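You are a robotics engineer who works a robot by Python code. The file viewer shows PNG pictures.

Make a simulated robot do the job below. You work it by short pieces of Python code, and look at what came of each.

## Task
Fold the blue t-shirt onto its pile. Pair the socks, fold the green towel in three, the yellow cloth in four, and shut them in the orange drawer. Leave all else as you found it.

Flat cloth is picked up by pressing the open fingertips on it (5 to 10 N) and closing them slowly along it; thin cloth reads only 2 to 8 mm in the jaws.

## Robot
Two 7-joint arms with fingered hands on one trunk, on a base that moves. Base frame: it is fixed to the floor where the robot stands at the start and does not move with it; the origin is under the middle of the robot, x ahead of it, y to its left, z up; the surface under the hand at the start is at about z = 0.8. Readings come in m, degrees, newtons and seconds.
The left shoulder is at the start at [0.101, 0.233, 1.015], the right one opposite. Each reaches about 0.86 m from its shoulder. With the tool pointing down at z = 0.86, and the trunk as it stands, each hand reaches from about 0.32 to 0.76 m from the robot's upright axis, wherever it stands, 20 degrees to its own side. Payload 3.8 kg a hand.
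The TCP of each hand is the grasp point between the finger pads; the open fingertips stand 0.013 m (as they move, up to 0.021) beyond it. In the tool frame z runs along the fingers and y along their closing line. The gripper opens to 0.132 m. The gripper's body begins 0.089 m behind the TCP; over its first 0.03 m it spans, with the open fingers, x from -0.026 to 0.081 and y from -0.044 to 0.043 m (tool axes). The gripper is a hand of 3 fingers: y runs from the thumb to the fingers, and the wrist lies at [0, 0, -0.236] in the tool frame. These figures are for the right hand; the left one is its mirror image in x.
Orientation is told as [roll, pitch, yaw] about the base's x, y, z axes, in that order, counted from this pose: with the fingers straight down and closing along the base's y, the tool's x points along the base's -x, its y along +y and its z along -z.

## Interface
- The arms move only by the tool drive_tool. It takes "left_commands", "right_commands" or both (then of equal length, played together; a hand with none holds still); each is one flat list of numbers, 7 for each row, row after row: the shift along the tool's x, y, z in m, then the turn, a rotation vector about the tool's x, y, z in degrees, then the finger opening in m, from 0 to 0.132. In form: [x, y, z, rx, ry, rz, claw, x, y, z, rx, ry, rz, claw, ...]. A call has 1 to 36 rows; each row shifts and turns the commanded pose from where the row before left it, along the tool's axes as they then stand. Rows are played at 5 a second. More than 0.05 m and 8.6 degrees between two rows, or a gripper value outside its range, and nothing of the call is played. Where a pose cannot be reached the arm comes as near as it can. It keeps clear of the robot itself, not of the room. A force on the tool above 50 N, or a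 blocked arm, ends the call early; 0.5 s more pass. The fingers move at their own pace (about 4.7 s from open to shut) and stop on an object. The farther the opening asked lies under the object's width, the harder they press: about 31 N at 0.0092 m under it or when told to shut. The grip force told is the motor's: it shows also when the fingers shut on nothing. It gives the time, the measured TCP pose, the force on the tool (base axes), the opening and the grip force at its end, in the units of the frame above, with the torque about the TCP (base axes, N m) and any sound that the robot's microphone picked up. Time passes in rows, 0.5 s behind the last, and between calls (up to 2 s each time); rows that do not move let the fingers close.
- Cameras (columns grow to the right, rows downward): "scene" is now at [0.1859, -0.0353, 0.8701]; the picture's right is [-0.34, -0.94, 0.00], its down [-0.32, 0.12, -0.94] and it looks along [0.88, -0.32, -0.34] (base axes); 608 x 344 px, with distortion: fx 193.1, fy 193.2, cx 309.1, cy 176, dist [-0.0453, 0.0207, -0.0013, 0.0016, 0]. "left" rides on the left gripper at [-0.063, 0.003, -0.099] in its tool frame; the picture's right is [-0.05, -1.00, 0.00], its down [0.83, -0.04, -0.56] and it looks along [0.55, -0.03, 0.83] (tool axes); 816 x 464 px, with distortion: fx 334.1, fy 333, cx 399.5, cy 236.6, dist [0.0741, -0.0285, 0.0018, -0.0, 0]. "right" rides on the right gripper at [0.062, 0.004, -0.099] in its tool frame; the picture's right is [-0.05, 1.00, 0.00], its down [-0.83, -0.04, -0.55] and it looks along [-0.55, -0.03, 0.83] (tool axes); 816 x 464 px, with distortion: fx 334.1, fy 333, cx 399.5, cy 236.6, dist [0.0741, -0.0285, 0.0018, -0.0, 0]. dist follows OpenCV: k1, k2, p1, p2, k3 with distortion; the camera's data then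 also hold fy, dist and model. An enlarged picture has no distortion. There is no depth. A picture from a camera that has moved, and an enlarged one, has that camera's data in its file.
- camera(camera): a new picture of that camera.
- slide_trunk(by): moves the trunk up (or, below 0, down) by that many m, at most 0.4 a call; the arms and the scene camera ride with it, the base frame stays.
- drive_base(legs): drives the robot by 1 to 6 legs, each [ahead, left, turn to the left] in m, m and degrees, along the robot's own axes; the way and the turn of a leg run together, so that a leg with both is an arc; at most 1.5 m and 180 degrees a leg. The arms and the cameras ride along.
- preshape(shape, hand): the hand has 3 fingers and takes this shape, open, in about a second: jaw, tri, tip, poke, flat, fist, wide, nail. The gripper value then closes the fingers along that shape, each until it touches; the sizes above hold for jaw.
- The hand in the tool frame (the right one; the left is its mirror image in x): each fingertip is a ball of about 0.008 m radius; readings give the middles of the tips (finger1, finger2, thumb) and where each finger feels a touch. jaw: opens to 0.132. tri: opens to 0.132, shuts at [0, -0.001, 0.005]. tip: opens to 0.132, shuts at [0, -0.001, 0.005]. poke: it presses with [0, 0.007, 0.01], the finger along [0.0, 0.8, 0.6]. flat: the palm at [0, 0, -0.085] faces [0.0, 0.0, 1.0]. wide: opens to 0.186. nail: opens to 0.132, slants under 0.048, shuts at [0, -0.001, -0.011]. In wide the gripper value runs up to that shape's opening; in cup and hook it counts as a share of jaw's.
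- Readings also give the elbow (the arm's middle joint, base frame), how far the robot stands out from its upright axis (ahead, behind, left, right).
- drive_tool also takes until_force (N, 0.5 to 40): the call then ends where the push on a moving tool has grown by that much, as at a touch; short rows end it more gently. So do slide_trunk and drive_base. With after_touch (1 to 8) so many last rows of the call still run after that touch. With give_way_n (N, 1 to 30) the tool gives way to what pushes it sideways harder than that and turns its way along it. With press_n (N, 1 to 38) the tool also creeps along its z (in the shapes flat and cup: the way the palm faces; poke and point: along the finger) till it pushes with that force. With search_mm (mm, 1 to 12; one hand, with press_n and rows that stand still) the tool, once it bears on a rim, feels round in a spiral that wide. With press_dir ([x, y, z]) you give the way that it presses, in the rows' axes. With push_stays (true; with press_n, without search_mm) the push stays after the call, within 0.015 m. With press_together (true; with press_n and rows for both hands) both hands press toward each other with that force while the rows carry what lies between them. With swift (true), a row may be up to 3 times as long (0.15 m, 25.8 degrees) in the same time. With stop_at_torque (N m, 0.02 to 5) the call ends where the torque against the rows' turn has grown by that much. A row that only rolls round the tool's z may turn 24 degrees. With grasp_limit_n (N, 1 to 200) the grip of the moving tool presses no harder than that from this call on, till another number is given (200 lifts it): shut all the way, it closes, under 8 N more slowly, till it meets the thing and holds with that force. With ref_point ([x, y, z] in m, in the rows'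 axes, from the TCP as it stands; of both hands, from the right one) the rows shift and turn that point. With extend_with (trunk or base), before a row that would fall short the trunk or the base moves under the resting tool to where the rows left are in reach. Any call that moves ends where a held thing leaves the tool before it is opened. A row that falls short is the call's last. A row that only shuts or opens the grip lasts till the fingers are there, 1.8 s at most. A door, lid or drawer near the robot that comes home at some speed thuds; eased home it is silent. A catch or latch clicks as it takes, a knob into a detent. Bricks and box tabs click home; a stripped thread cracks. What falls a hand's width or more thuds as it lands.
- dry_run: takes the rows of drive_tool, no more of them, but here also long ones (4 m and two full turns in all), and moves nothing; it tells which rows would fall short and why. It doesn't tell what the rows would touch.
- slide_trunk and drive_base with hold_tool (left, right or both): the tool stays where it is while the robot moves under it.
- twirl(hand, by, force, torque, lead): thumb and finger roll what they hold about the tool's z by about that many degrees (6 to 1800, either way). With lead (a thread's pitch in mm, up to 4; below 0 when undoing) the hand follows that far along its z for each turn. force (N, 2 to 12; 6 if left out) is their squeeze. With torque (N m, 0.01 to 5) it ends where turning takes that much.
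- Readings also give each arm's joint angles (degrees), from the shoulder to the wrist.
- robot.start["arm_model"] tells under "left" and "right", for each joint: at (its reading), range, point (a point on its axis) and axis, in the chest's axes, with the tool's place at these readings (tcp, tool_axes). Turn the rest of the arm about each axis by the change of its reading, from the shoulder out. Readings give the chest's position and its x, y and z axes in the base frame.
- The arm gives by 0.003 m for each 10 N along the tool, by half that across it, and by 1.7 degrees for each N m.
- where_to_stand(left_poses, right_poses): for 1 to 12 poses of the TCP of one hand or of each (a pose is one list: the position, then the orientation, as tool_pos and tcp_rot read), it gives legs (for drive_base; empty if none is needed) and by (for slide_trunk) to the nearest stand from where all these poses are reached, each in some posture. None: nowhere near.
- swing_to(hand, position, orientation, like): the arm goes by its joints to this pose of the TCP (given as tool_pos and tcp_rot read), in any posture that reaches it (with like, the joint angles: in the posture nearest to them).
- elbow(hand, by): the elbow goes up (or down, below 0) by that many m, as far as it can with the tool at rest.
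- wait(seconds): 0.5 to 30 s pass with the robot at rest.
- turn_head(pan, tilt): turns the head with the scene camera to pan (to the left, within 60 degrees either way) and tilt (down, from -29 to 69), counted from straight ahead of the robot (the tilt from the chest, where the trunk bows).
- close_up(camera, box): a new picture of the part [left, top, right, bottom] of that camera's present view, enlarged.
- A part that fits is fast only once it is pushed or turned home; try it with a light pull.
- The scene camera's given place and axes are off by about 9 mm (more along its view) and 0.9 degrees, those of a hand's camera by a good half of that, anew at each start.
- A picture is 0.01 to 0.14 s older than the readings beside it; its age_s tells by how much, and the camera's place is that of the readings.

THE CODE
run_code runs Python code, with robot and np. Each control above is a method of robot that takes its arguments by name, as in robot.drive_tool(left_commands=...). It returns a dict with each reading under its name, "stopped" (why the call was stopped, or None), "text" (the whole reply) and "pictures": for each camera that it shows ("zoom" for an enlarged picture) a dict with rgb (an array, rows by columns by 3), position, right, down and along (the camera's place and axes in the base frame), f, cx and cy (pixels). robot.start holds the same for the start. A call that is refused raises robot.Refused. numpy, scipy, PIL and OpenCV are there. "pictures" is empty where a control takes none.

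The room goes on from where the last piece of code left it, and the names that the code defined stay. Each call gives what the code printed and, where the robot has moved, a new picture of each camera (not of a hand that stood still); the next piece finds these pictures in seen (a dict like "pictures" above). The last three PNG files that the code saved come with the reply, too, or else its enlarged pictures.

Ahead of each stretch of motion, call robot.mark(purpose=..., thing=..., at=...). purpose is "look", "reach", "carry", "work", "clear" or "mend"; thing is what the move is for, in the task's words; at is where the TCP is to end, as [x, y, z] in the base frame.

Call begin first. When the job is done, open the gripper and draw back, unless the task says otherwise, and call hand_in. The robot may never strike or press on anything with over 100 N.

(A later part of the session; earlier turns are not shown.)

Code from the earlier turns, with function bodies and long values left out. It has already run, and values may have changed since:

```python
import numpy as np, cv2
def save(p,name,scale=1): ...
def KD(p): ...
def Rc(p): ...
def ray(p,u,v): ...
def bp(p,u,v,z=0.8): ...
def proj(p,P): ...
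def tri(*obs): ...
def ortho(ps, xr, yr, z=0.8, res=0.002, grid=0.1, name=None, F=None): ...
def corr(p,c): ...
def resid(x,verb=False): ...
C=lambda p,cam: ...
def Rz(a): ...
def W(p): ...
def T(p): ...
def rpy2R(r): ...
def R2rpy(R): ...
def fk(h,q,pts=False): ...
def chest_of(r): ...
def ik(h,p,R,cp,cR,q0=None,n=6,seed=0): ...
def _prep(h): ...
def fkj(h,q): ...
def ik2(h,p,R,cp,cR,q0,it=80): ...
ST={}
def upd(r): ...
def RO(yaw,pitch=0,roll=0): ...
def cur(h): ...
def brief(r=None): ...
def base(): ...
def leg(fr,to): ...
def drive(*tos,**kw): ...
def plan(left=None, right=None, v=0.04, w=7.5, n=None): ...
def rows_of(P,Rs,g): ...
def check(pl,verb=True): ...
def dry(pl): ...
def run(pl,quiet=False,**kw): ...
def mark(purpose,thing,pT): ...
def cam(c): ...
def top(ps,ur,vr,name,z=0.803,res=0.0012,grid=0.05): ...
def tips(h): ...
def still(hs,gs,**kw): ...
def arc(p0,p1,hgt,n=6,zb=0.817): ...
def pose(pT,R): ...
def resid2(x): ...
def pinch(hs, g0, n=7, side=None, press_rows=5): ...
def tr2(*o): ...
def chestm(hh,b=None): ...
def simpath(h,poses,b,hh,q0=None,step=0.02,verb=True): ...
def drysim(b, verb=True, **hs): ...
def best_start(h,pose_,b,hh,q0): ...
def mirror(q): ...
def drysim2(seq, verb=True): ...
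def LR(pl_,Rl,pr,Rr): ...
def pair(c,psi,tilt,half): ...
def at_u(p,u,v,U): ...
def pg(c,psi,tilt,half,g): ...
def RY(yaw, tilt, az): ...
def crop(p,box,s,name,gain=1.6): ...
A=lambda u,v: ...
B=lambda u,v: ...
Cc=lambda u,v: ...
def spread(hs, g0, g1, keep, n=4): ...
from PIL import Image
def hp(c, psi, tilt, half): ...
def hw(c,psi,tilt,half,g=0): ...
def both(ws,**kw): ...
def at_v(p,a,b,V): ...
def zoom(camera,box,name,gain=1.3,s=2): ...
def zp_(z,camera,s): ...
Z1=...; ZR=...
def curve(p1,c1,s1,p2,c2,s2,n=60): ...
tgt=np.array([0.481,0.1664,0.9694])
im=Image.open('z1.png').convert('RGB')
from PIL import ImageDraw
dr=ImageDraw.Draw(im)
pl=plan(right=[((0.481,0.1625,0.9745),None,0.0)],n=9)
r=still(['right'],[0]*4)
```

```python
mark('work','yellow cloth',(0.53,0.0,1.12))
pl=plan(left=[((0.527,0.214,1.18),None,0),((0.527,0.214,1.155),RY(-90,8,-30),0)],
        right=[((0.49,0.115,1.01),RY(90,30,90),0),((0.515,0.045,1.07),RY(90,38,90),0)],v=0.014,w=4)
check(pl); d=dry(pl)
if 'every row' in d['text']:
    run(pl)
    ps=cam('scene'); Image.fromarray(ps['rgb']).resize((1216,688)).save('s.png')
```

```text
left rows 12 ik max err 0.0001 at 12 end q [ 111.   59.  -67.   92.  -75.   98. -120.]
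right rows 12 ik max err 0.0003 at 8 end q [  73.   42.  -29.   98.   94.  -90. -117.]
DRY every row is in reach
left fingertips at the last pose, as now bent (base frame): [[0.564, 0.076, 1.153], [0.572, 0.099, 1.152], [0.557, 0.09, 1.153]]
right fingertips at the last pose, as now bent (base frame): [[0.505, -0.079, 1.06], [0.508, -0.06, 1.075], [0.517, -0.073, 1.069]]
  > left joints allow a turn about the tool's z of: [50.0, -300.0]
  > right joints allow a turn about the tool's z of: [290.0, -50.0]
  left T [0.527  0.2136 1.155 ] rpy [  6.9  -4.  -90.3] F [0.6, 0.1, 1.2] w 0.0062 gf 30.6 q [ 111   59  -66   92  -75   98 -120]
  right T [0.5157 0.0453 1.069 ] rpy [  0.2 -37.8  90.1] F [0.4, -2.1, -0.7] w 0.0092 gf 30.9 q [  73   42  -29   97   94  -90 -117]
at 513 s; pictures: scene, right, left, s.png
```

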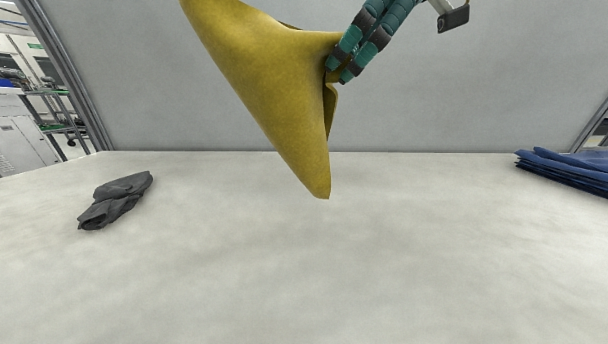

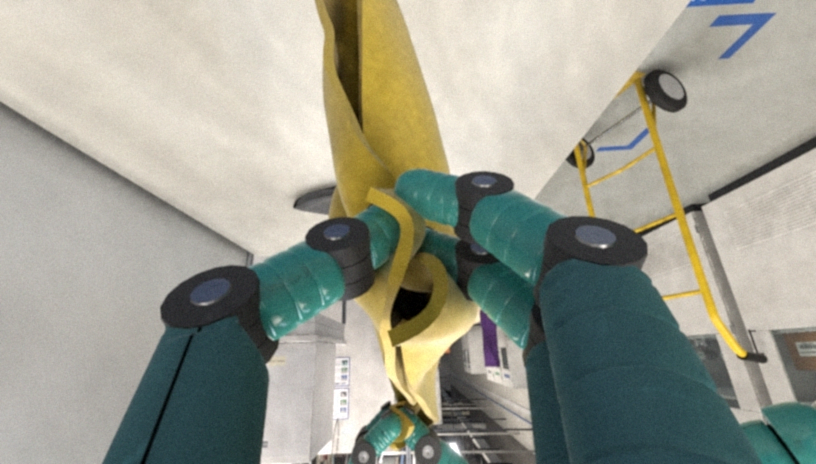

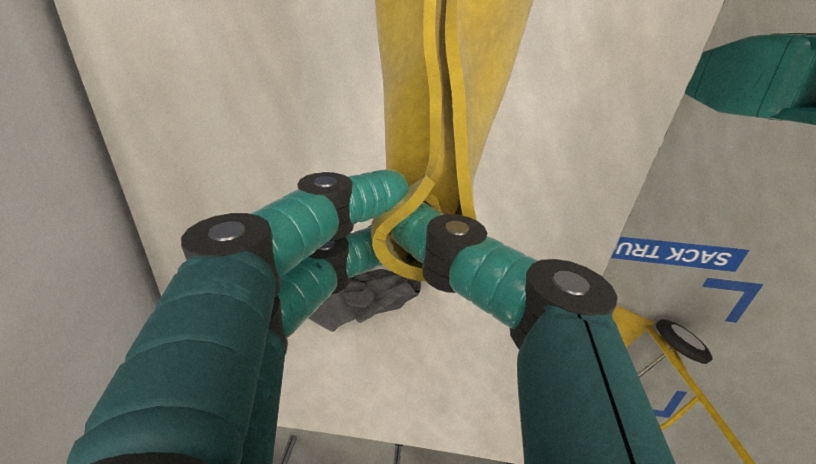

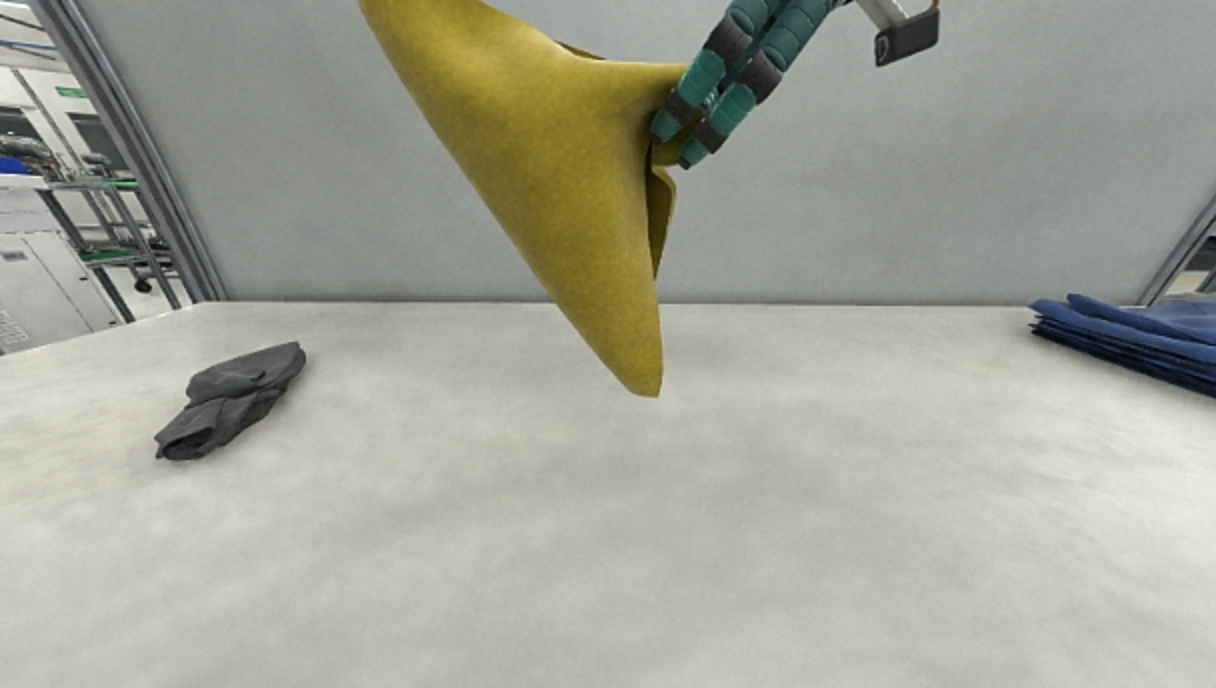

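```python
z1=zoom('scene',[290,10,390,110],'z1',gain=1.6,s=1.8); z2=zoom('right',[320,160,520,380],'z2',gain=1.1,s=1.5)
print(ST['right_fingertips'],ST.get('right_touch'))
r=robot.camera(camera='right'); print([k for k in r.keys()])
```

```text
[[0.0117, 0.0055, 0.0025], [-0.0119, 0.0068, 0.0015], [-0.0004, -0.0051, -0.0004]] [[0.016, 0.0182, 0.0142], None, None]
['stopped', 'text', 'taken', 'pictures']
at 513 s; pictures: z1.png, z2.png
```

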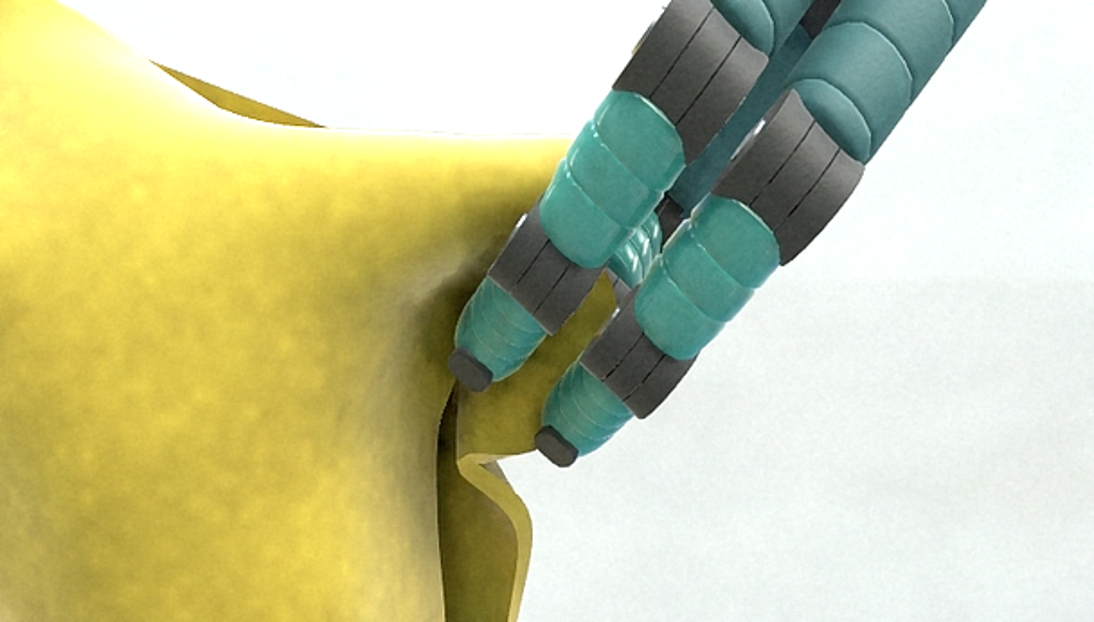

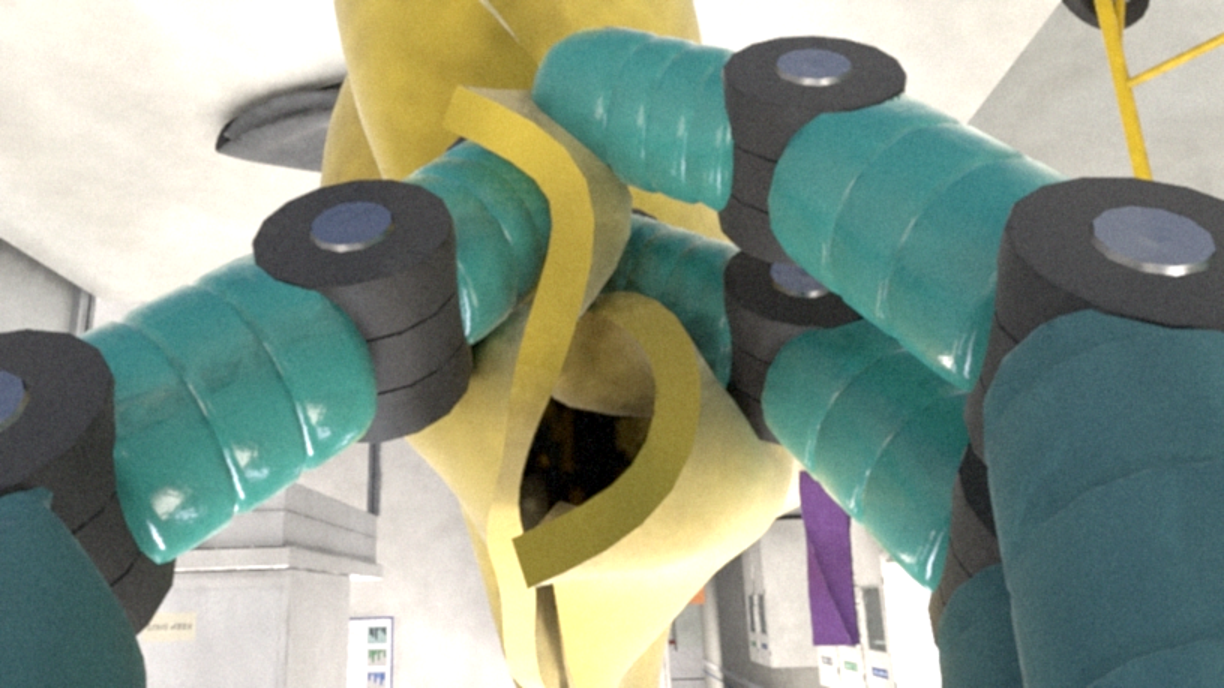

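```python
pl=plan(left=[((0.527,0.212,1.10),RY(-90,22,-80),0)],right=[((0.52,0.008,1.095),RY(90,42,90),0)],v=0.012,w=4)
check(pl); d=dry(pl)
if 'every row' in d['text']:
    run(pl)
    pl=plan(right=[((0.52,-0.008,1.095),None,0)],v=0.003); run(pl,until_force=4)
    ps=cam('scene'); Image.fromarray(ps['rgb']).resize((1216,688)).save('s.png')
```

```text
left rows 5 ik max err 0.0000 at 5 end q [  96.   66.  -61.   97.  -69.   83. -125.]
right rows 5 ik max err 0.0001 at 2 end q [  70.   46.  -24.   97.   99.  -91. -121.]
DRY every row is in reach
left fingertips at the last pose, as now bent (base frame): [[0.564, 0.074, 1.102], [0.571, 0.096, 1.093], [0.557, 0.088, 1.099]]
right fingertips at the last pose, as now bent (base frame): [[0.501, -0.115, 1.086], [0.504, -0.098, 1.102], [0.513, -0.111, 1.095]]
  > left joints allow a turn about the tool's z of: [50.0, -310.0]
  > right joints allow a turn about the tool's z of: [300.0, -50.0]
  left T [0.5268 0.2121 1.1005] rpy [  4.  -21.4 -90.5] F [0.3, -1.1, 1.7] w 0.0062 gf 31.0 q [  96   66  -61   97  -69   83 -125]
  right T [0.5194 0.0089 1.0958] rpy [ -0.2 -42.1  90.2] F [0.9, 0.1, -1.0] w 0.0087 gf 31.3 q [  70   46  -24   97   99  -91 -121]
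STOPPED: stopped in row 6 (right hand): the force on the tool changed by as much as was asked; the commanded pose now lies on the row's line, as far along as the tool got
  > right joints allow a turn about the tool's z of: [300.0, -50.0]
  > stopped in row 6 (right hand): the force on the tool changed by as much as was asked; the commanded pose now lies on the row's line, as far along as the tool got
  left T [0.5268 0.2101 1.1002] rpy [  4.  -22.  -90.7] F [0.2, -3.0, 1.3] w 0.0062 gf 31.0 q [  96   66  -60   97  -69   83 -125]
  right T [ 0.5201 -0.0028  1.0945] rpy [ -0.1 -42.   90.1] F [0.4, 3.5, -0.6] w 0.0062 gf 30.9 q [  69   47  -23   97  100  -91 -122]
at 517 s; pictures: scene, right, left, s.png
```

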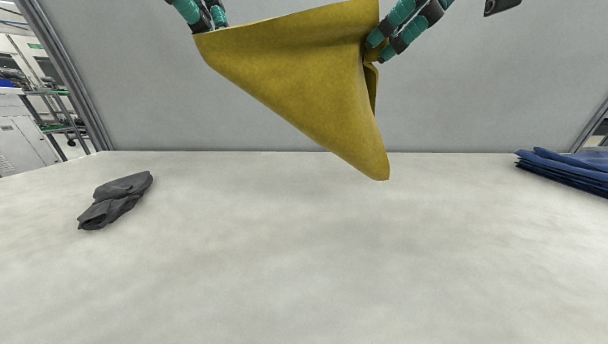

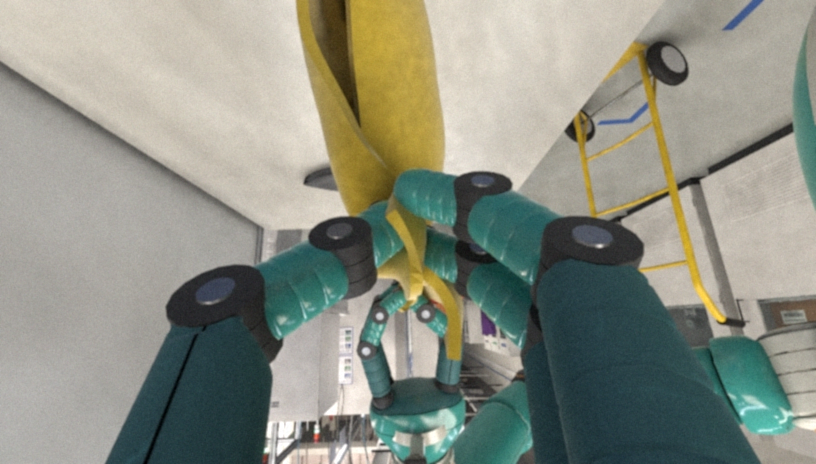

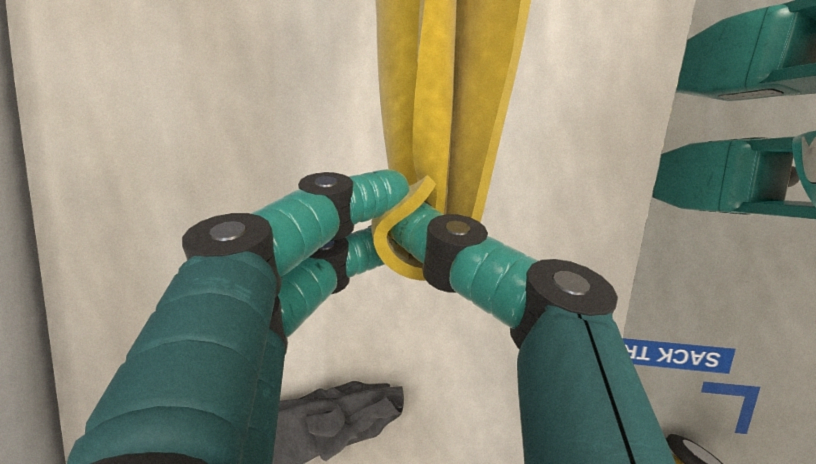

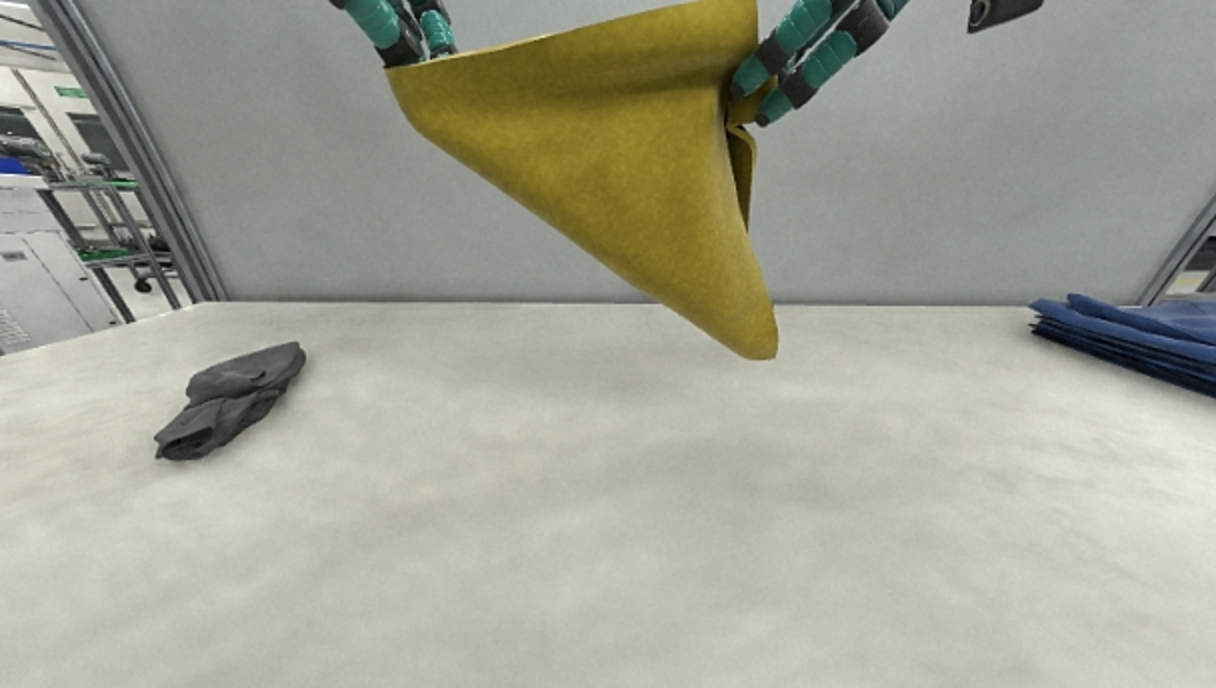

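```python
z1=zoom('scene',[335,0,415,85],'z1',gain=1.6,s=1.8); z2=zoom('right',[320,160,520,380],'z2',gain=1.1,s=1.5)
print(ST['right_fingertips'],ST['right_force'],ST['left_force'])
```

```text
[[0.0118, 0.0054, 0.0024], [-0.0114, 0.0075, 0.0028], [0.0006, -0.0055, 0.0011]] [0.4, 3.5, -0.6] [0.2, -3.0, 1.3]
at 518 s; pictures: z1.png, z2.png
```

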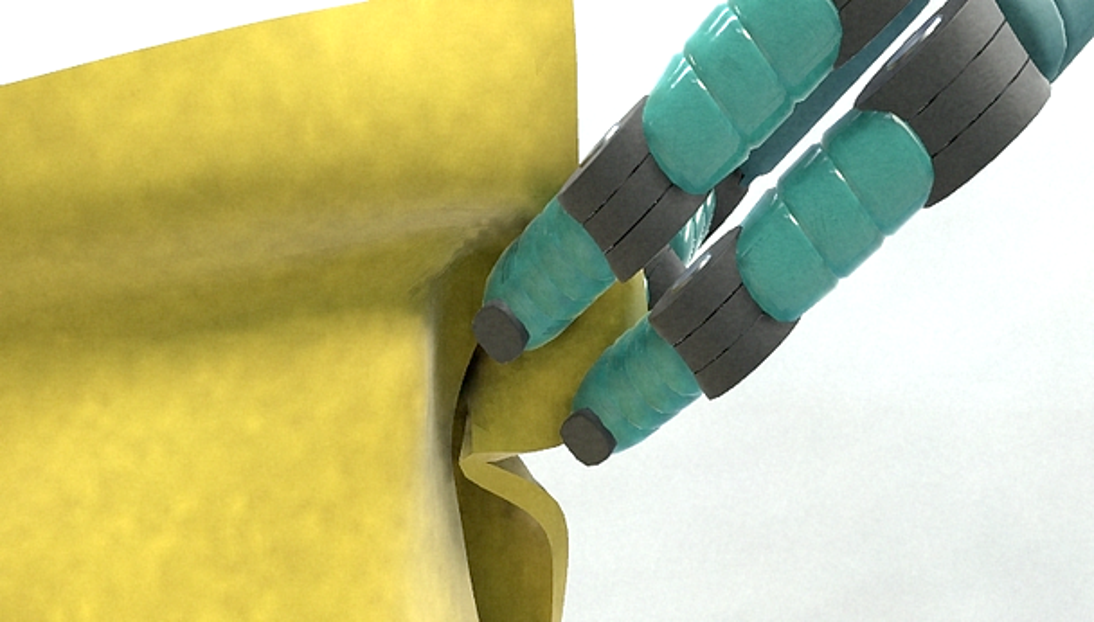

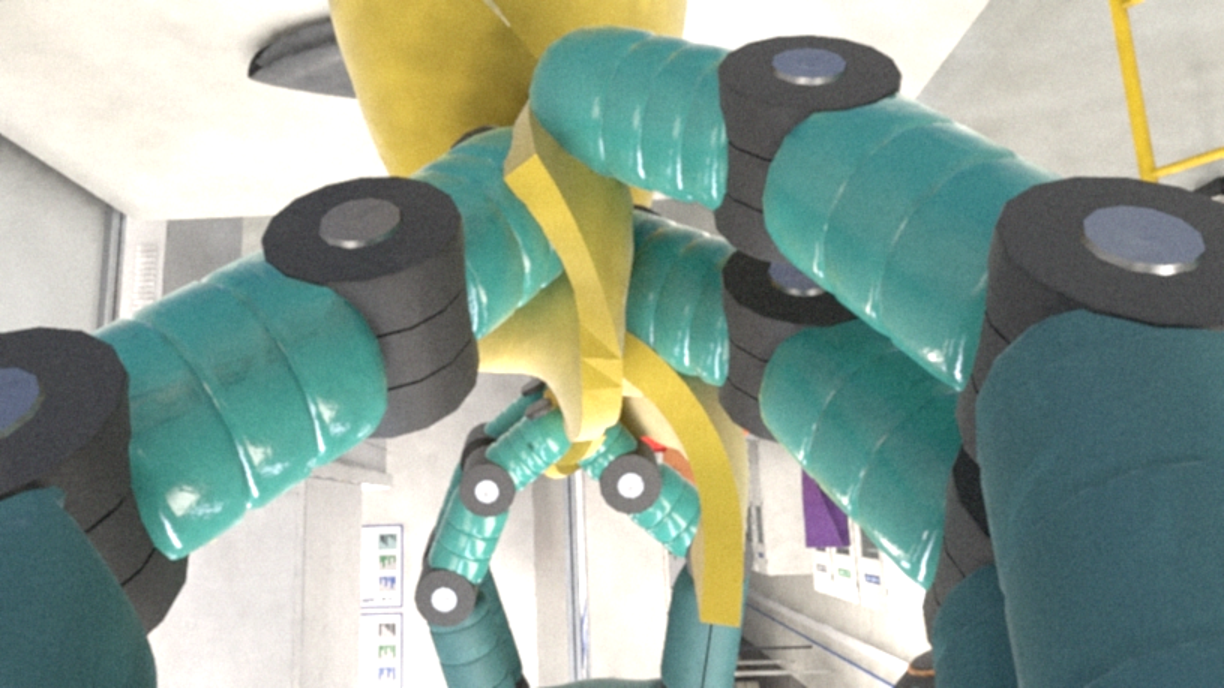

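```python
mark('mend','yellow cloth',(0.52,0.0,1.095))
pl=plan(left=[((0.527,0.208,1.10),RY(-132,15,-80),0)],right=[((0.52,0.018,1.095),RY(118,52,90),0)],v=0.006,w=6)
check(pl); d=dry(pl)
if 'every row' in d['text']:
    run(pl)
    z1=zoom('scene',[170,0,420,140],'z1',gain=1.4,s=2); z2=zoom('right',[320,160,520,380],'z2',gain=1.1,s=1.5)
```

```text
left rows 8 ik max err 0.0002 at 1 end q [  98.   61.  -60.   94.  -74.   91. -164.]
right rows 8 ik max err 0.0000 at 8 end q [  64.   44.  -18.   98.  100.  -86. -152.]
DRY every row is in reach
left fingertips at the last pose, as now bent (base frame): [[0.554, 0.073, 1.1], [0.575, 0.084, 1.097], [0.558, 0.088, 1.098]]
right fingertips at the last pose, as now bent (base frame): [[0.509, -0.107, 1.083], [0.501, -0.092, 1.099], [0.515, -0.1, 1.096]]
  > left joints allow a turn about the tool's z of: [10.0, -360.0]
  > right joints allow a turn about the tool's z of: [360.0, -20.0]
  left T [0.5274 0.2091 1.1001] rpy [  11.9   -9.2 -133.2] F [0.8, -0.2, 1.2] w 0.0061 gf 31.3 q [  97   61  -59   94  -74   92 -164]
  right T [0.5202 0.0175 1.0952] rpy [-31.  -44.3 130.8] F [-0.3, 0.5, -0.2] w 0.0057 gf 30.6 q [  64   44  -18   98  100  -86 -152]
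at 521 s; pictures: scene, right, left, z1.png, z2.png
```

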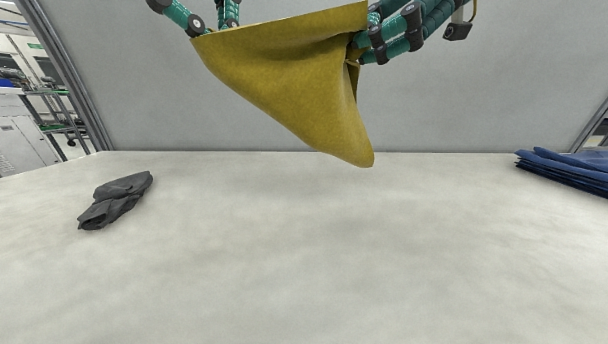

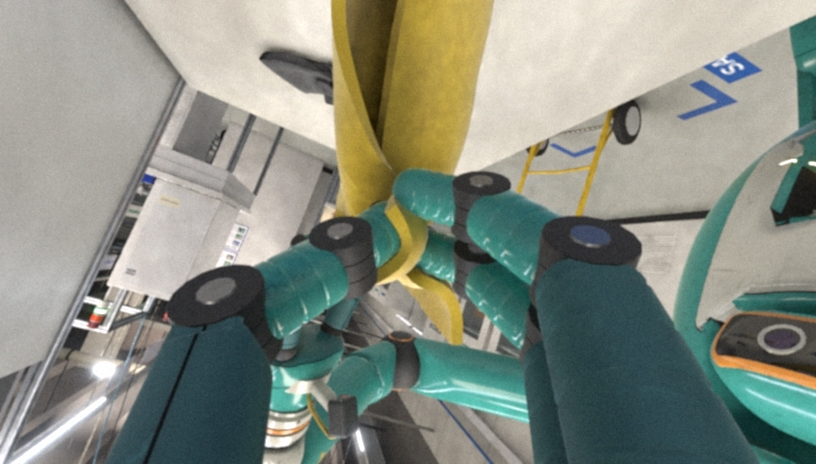

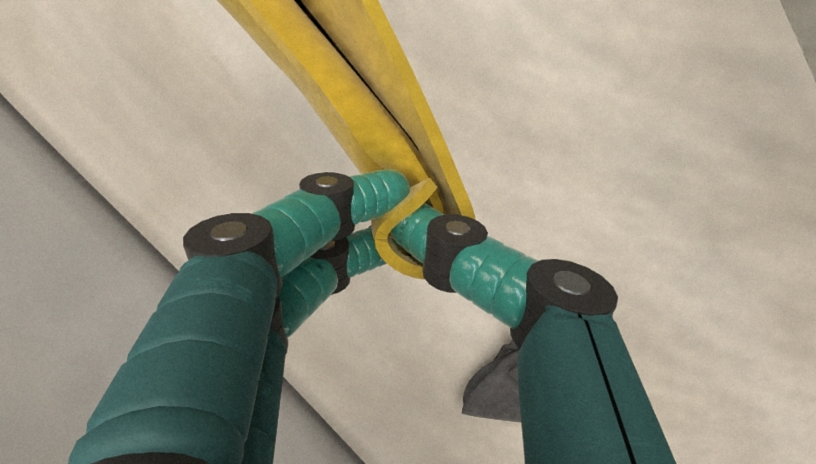

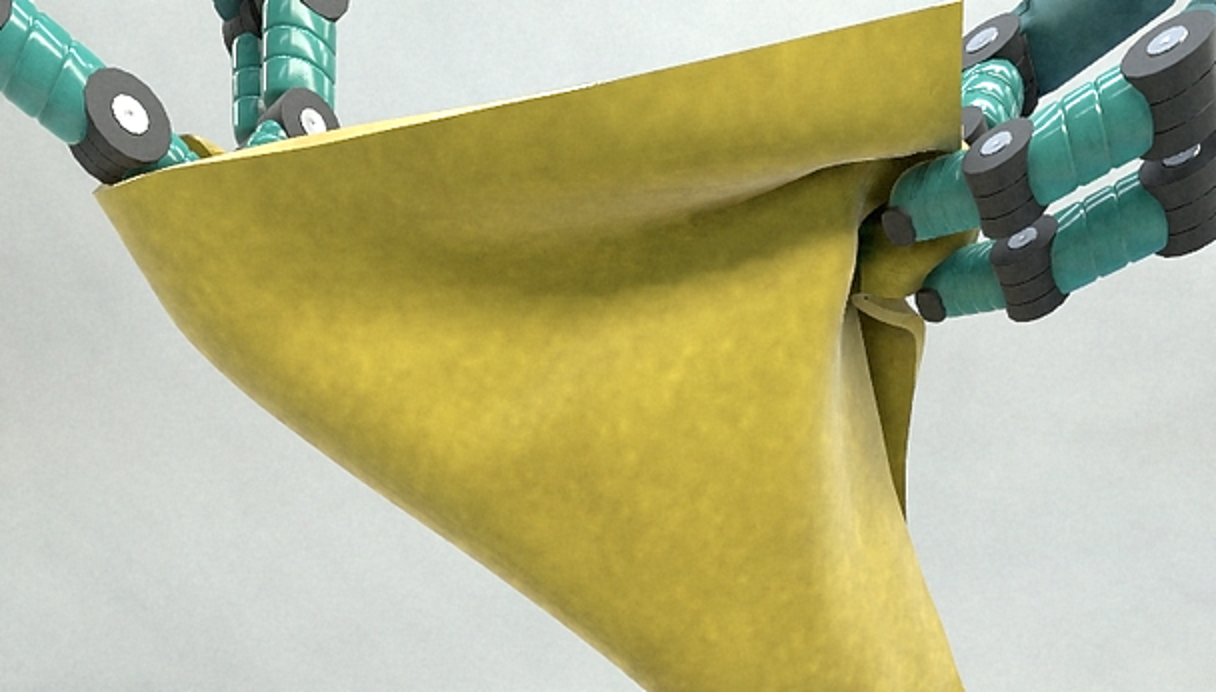

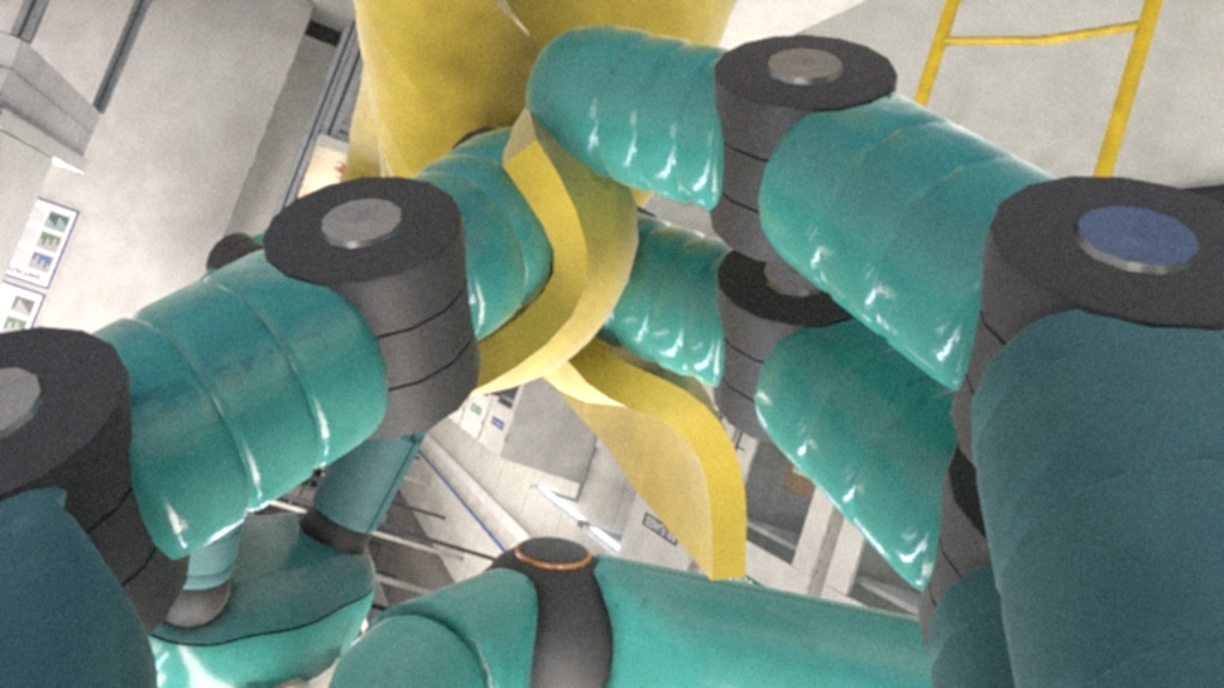

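```python
pL=np.array([0.527,0.21,1.165]); dirn=np.array([-0.03,-np.sin(np.radians(35)),-np.cos(np.radians(35))]); dirn/=np.linalg.norm(dirn)
pl=plan(left=[((0.527,0.209,1.13),RY(-110,28,-85),0),(pL,RY(-90,42,-88),0)],right=[((0.52,0.05,1.04),RY(103,34,90),0),(pL+dirn*0.208,RY(90,14,90),0)],v=0.015,w=6)
check(pl); d=dry(pl)
if 'every row' in d['text']:
    run(pl); f0=np.array(ST['right_force']); fl0=np.array(ST['left_force'])
    pl=plan(right=[(pL+dirn*0.236,None,0)],v=0.003); run(pl,until_force=5)
    print('dist',np.linalg.norm(cur('left')[0]-cur('right')[0]),np.array(ST['right_force'])-f0,np.array(ST['left_force'])-fl0)
    z1=zoom('scene',[170,0,420,210],'z1',gain=1.4,s=2); z2=zoom('right',[320,160,520,380],'z2',gain=1.1,s=1.5)
```

```text
left rows 10 ik max err 0.0000 at 10 end q [  90.   70.  -51.   91.  -54.   79. -134.]
right rows 10 ik max err 0.0000 at 10 end q [  83.   30.  -46.   88.   80.  -99. -111.]
DRY every row is in reach
left fingertips at the last pose, as now bent (base frame): [[0.562, 0.074, 1.171], [0.569, 0.09, 1.155], [0.555, 0.085, 1.164]]
right fingertips at the last pose, as now bent (base frame): [[0.519, -0.039, 0.989], [0.524, -0.016, 0.995], [0.533, -0.031, 0.994]]
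  > left joints allow a turn about the tool's z of: [40.0, -350.0]
  > right joints allow a turn about the tool's z of: [290.0, -60.0]
  left T [0.5265 0.2097 1.1648] rpy [  1.9 -41.8 -90.6] F [1.0, 0.0, 1.1] w 0.0059 gf 31.2 q [  90   70  -51   92  -54   78 -134]
  right T [0.5206 0.0899 0.9948] rpy [ -0.3 -13.6  89.8] F [-0.7, -0.2, 0.1] w 0.0042 gf 30.7 q [  83   30  -46   88   80  -99 -111]
  > right joints allow a turn about the tool's z of: [290.0, -60.0]
  left T [0.5265 0.2093 1.1646] rpy [  1.9 -41.8 -90.7] F [0.8, -0.3, 0.1] w 0.0059 gf 30.8 q [  90   70  -51   92  -54   78 -134]
  right T [0.5195 0.0759 0.9713] rpy [  0.1 -13.8  89.8] F [-0.1, 0.3, 0.6] w 0.0042 gf 31.6 q [  80   31  -46   90   79  -98 -112]
dist 0.23493569332904699 [0.6 0.5 0.5] [-0.2 -0.3 -1. ]
at 526 s; pictures: scene, right, left, z1.png, z2.png
```

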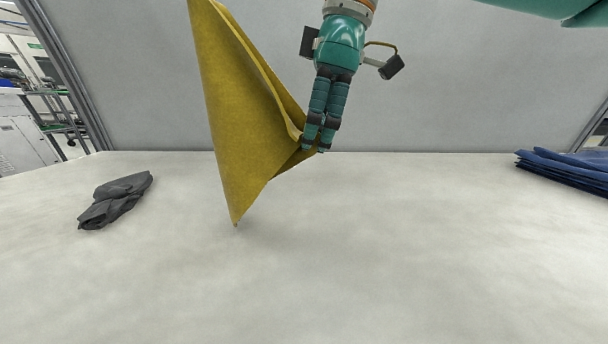

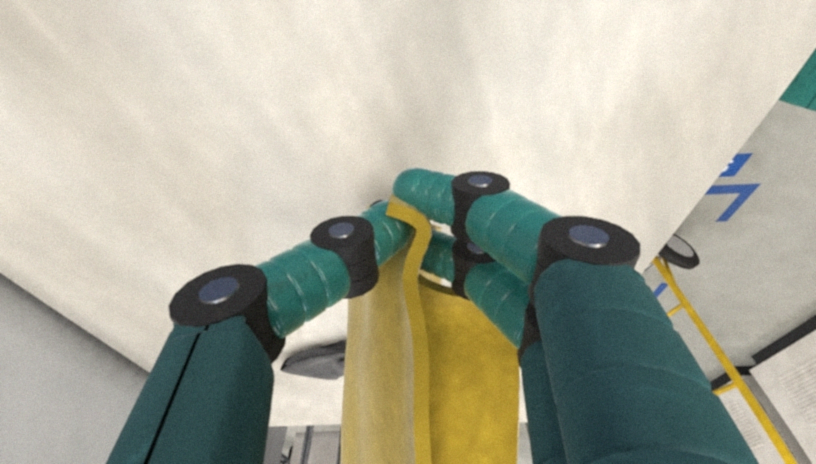

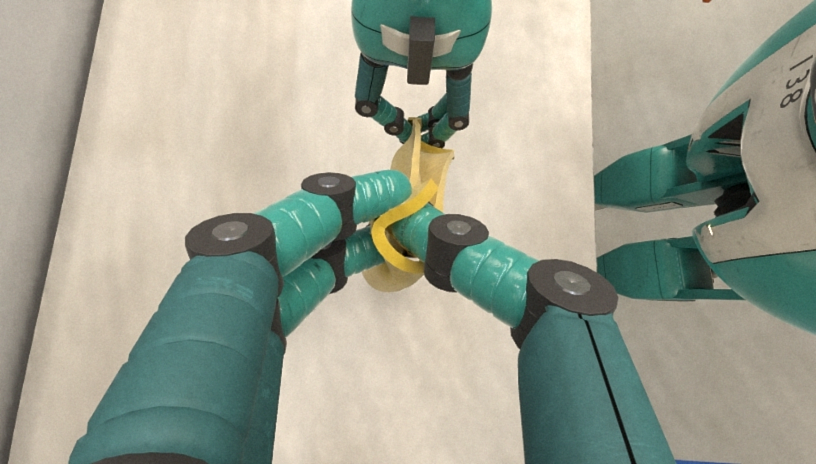

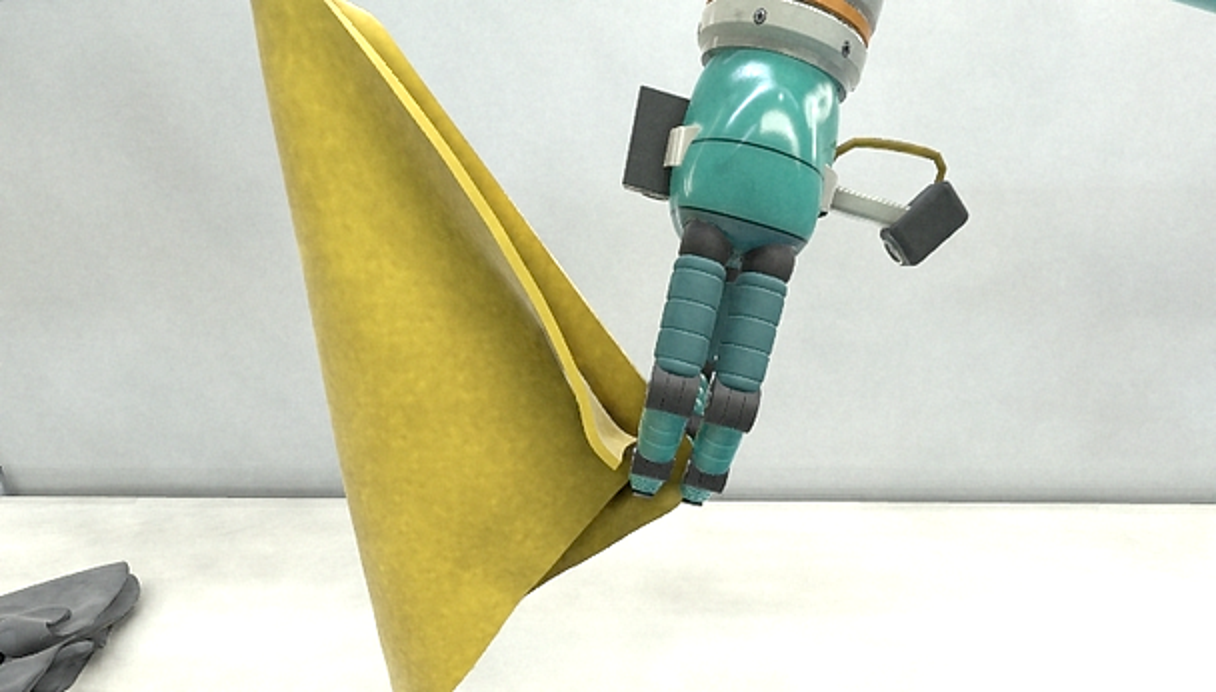

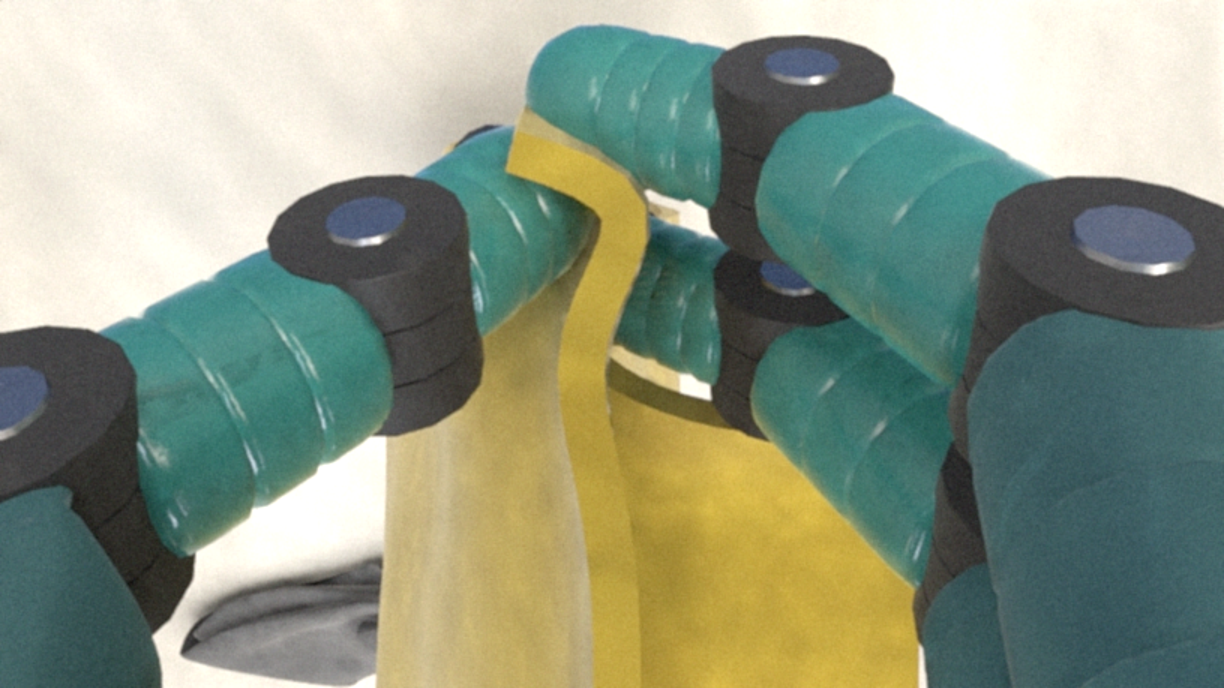

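```python
pl=plan(right=[(pL+dirn*0.246,None,0)],v=0.002); run(pl,until_force=2.5)
print('dist',np.linalg.norm(cur('left')[0]-cur('right')[0]),np.array(ST['right_force'])-f0,np.array(ST['left_force'])-fl0)
z1=zoom('scene',[240,80,360,190],'z1',gain=1.4,s=2); z2=zoom('right',[320,160,520,380],'z2',gain=1.1,s=1.5); z3=zoom('left',[360,90,500,200],'z3',gain=1.2,s=1.5)
```

```text
> right joints allow a turn about the tool's z of: [290.0, -60.0]
  left T [0.5266 0.2089 1.1641] rpy [  1.9 -41.8 -90.7] F [0.6, -1.6, -1.4] w 0.0053 gf 31.1 q [  90   70  -51   92  -54   78 -134]
  right T [0.5196 0.0692 0.9644] rpy [  0.1 -13.8  89.7] F [0.5, 1.6, 2.3] w 0.0042 gf 30.8 q [  78   32  -46   90   78  -97 -112]
dist 0.24381324820444017 [1.2 1.8 2.2] [-0.4 -1.6 -2.5]
at 529 s; pictures: scene, right, z1.png, z2.png, z3.png
```

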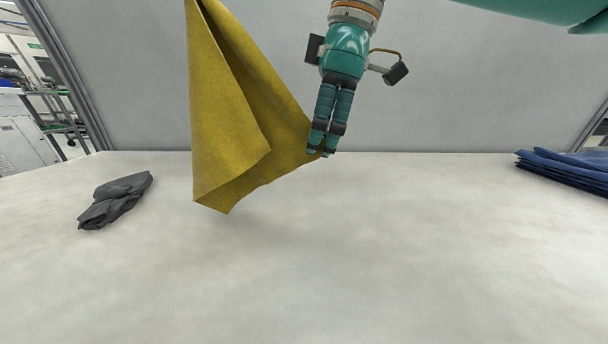

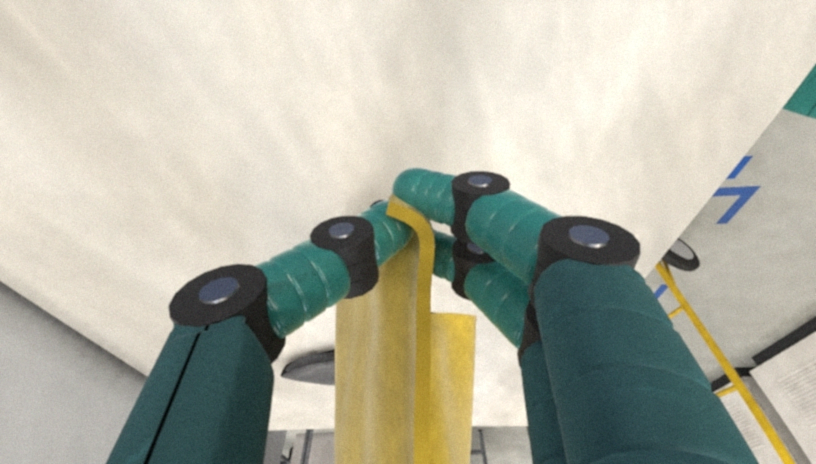

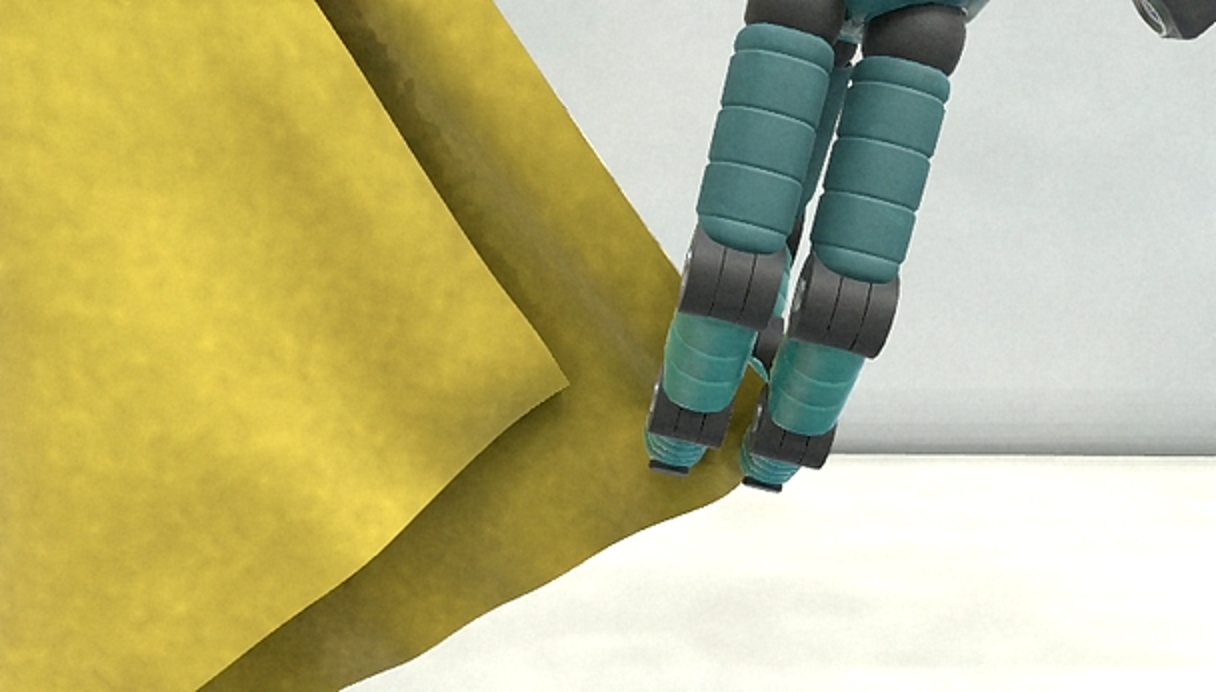

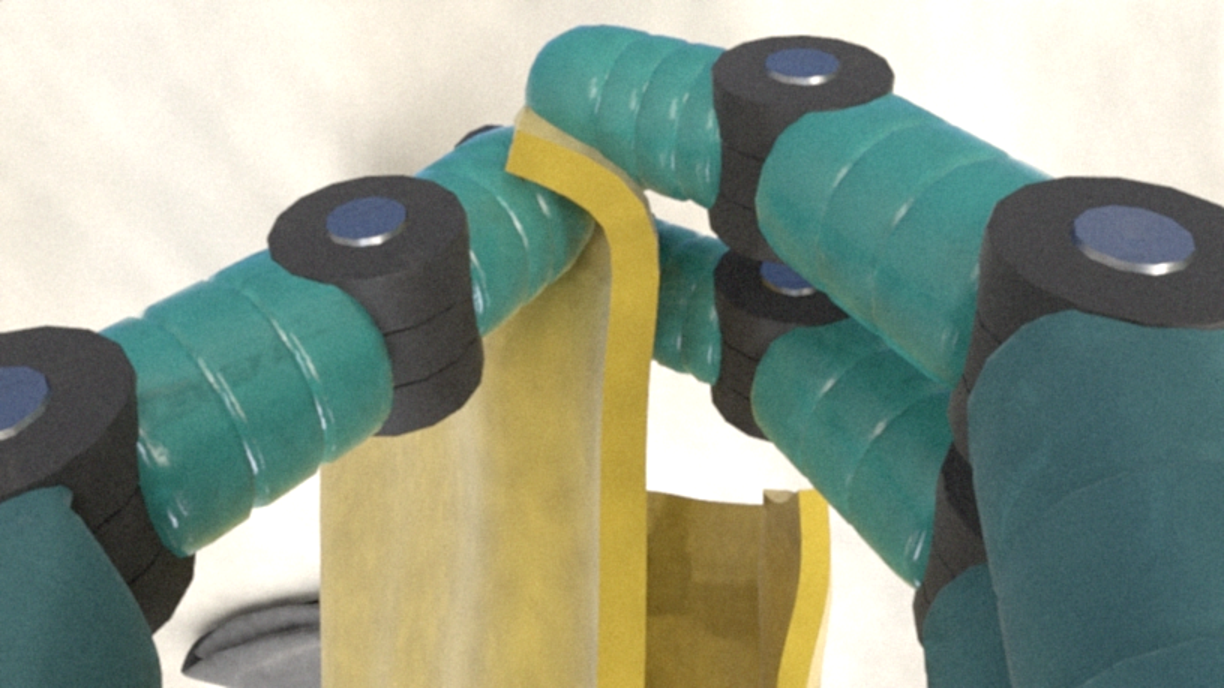

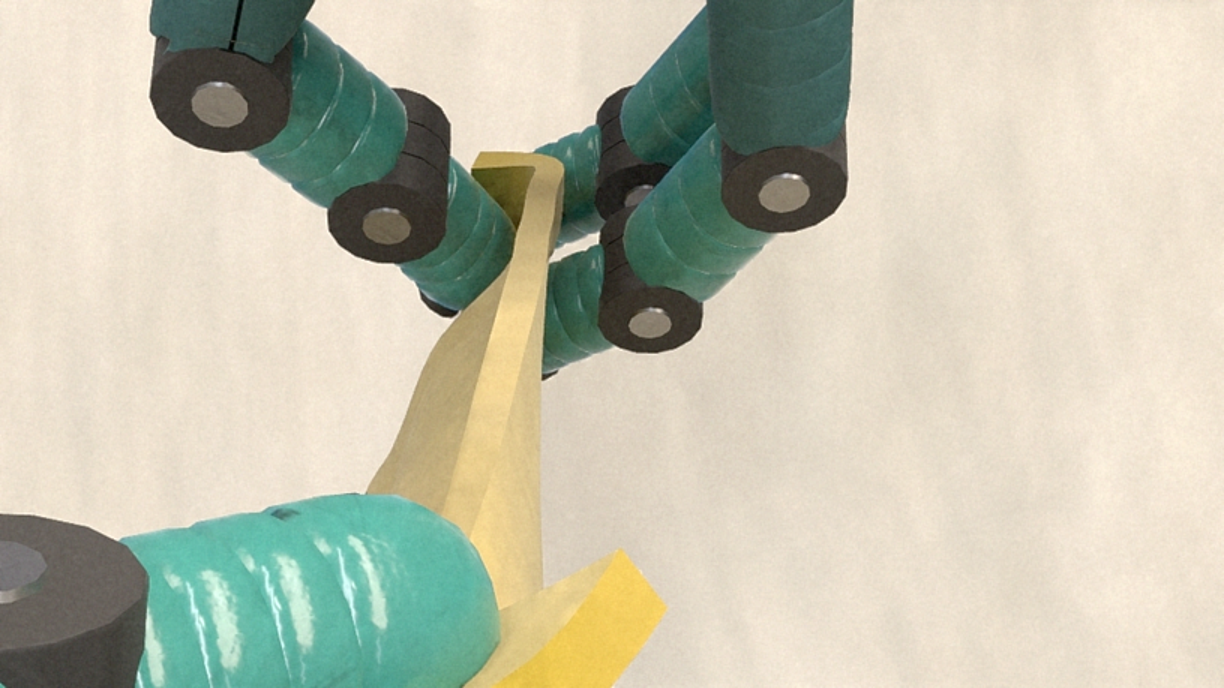

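```python
mark('work','yellow cloth',(0.48,-0.02,1.10))
pl=plan(left=[((0.52,0.205,1.14),RY(-90,44,-88),0),((0.48,0.185,1.095),RY(-90,46,-80),0)],
        right=[((0.51,0.04,1.01),RY(90,26,90),0),((0.48,-0.022,1.095),RY(90,46,80),0)],v=0.016,w=5)
check(pl); d=dry(pl)
print([round(float(np.linalg.norm(a-b)),3) for a,b in zip(pl['left'][0],pl['right'][0])])
if 'every row' in d['text']:
    run(pl)
    ps=cam('scene'); Image.fromarray(ps['rgb']).resize((1216,688)).save('s.png')
```

```text
left rows 11 ik max err 0.0003 at 5 end q [  78.   78.  -51.  114.  -61.   57. -129.]
right rows 11 ik max err 0.0000 at 11 end q [  59.   53.  -15.  113.   98.  -85. -118.]
DRY every row is in reach
left fingertips at the last pose, as now bent (base frame): [[0.511, 0.061, 1.103], [0.52, 0.076, 1.085], [0.504, 0.073, 1.094]]
right fingertips at the last pose, as now bent (base frame): [[0.456, -0.136, 1.083], [0.458, -0.118, 1.099], [0.467, -0.132, 1.094]]
[0.244, 0.234, 0.225, 0.217, 0.21, 0.205, 0.201, 0.199, 0.198, 0.199, 0.202, 0.207]
  > left joints allow a turn about the tool's z of: [50.0, -350.0]
  > right joints allow a turn about the tool's z of: [300.0, -50.0]
  left T [0.4802 0.1861 1.0956] rpy [  9.6 -45.2 -93.7] F [1.1, -0.3, 1.6] w 0.0052 gf 31.1 q [  79   78  -51  114  -60   57 -129]
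  right T [ 0.4805 -0.0229  1.0939] rpy [-10.1 -45.3  94.4] F [0.8, 0.8, -0.5] w 0.004 gf 31.1 q [  58   53  -14  113   98  -85 -118]
at 533 s; pictures: scene, right, left, s.png
```

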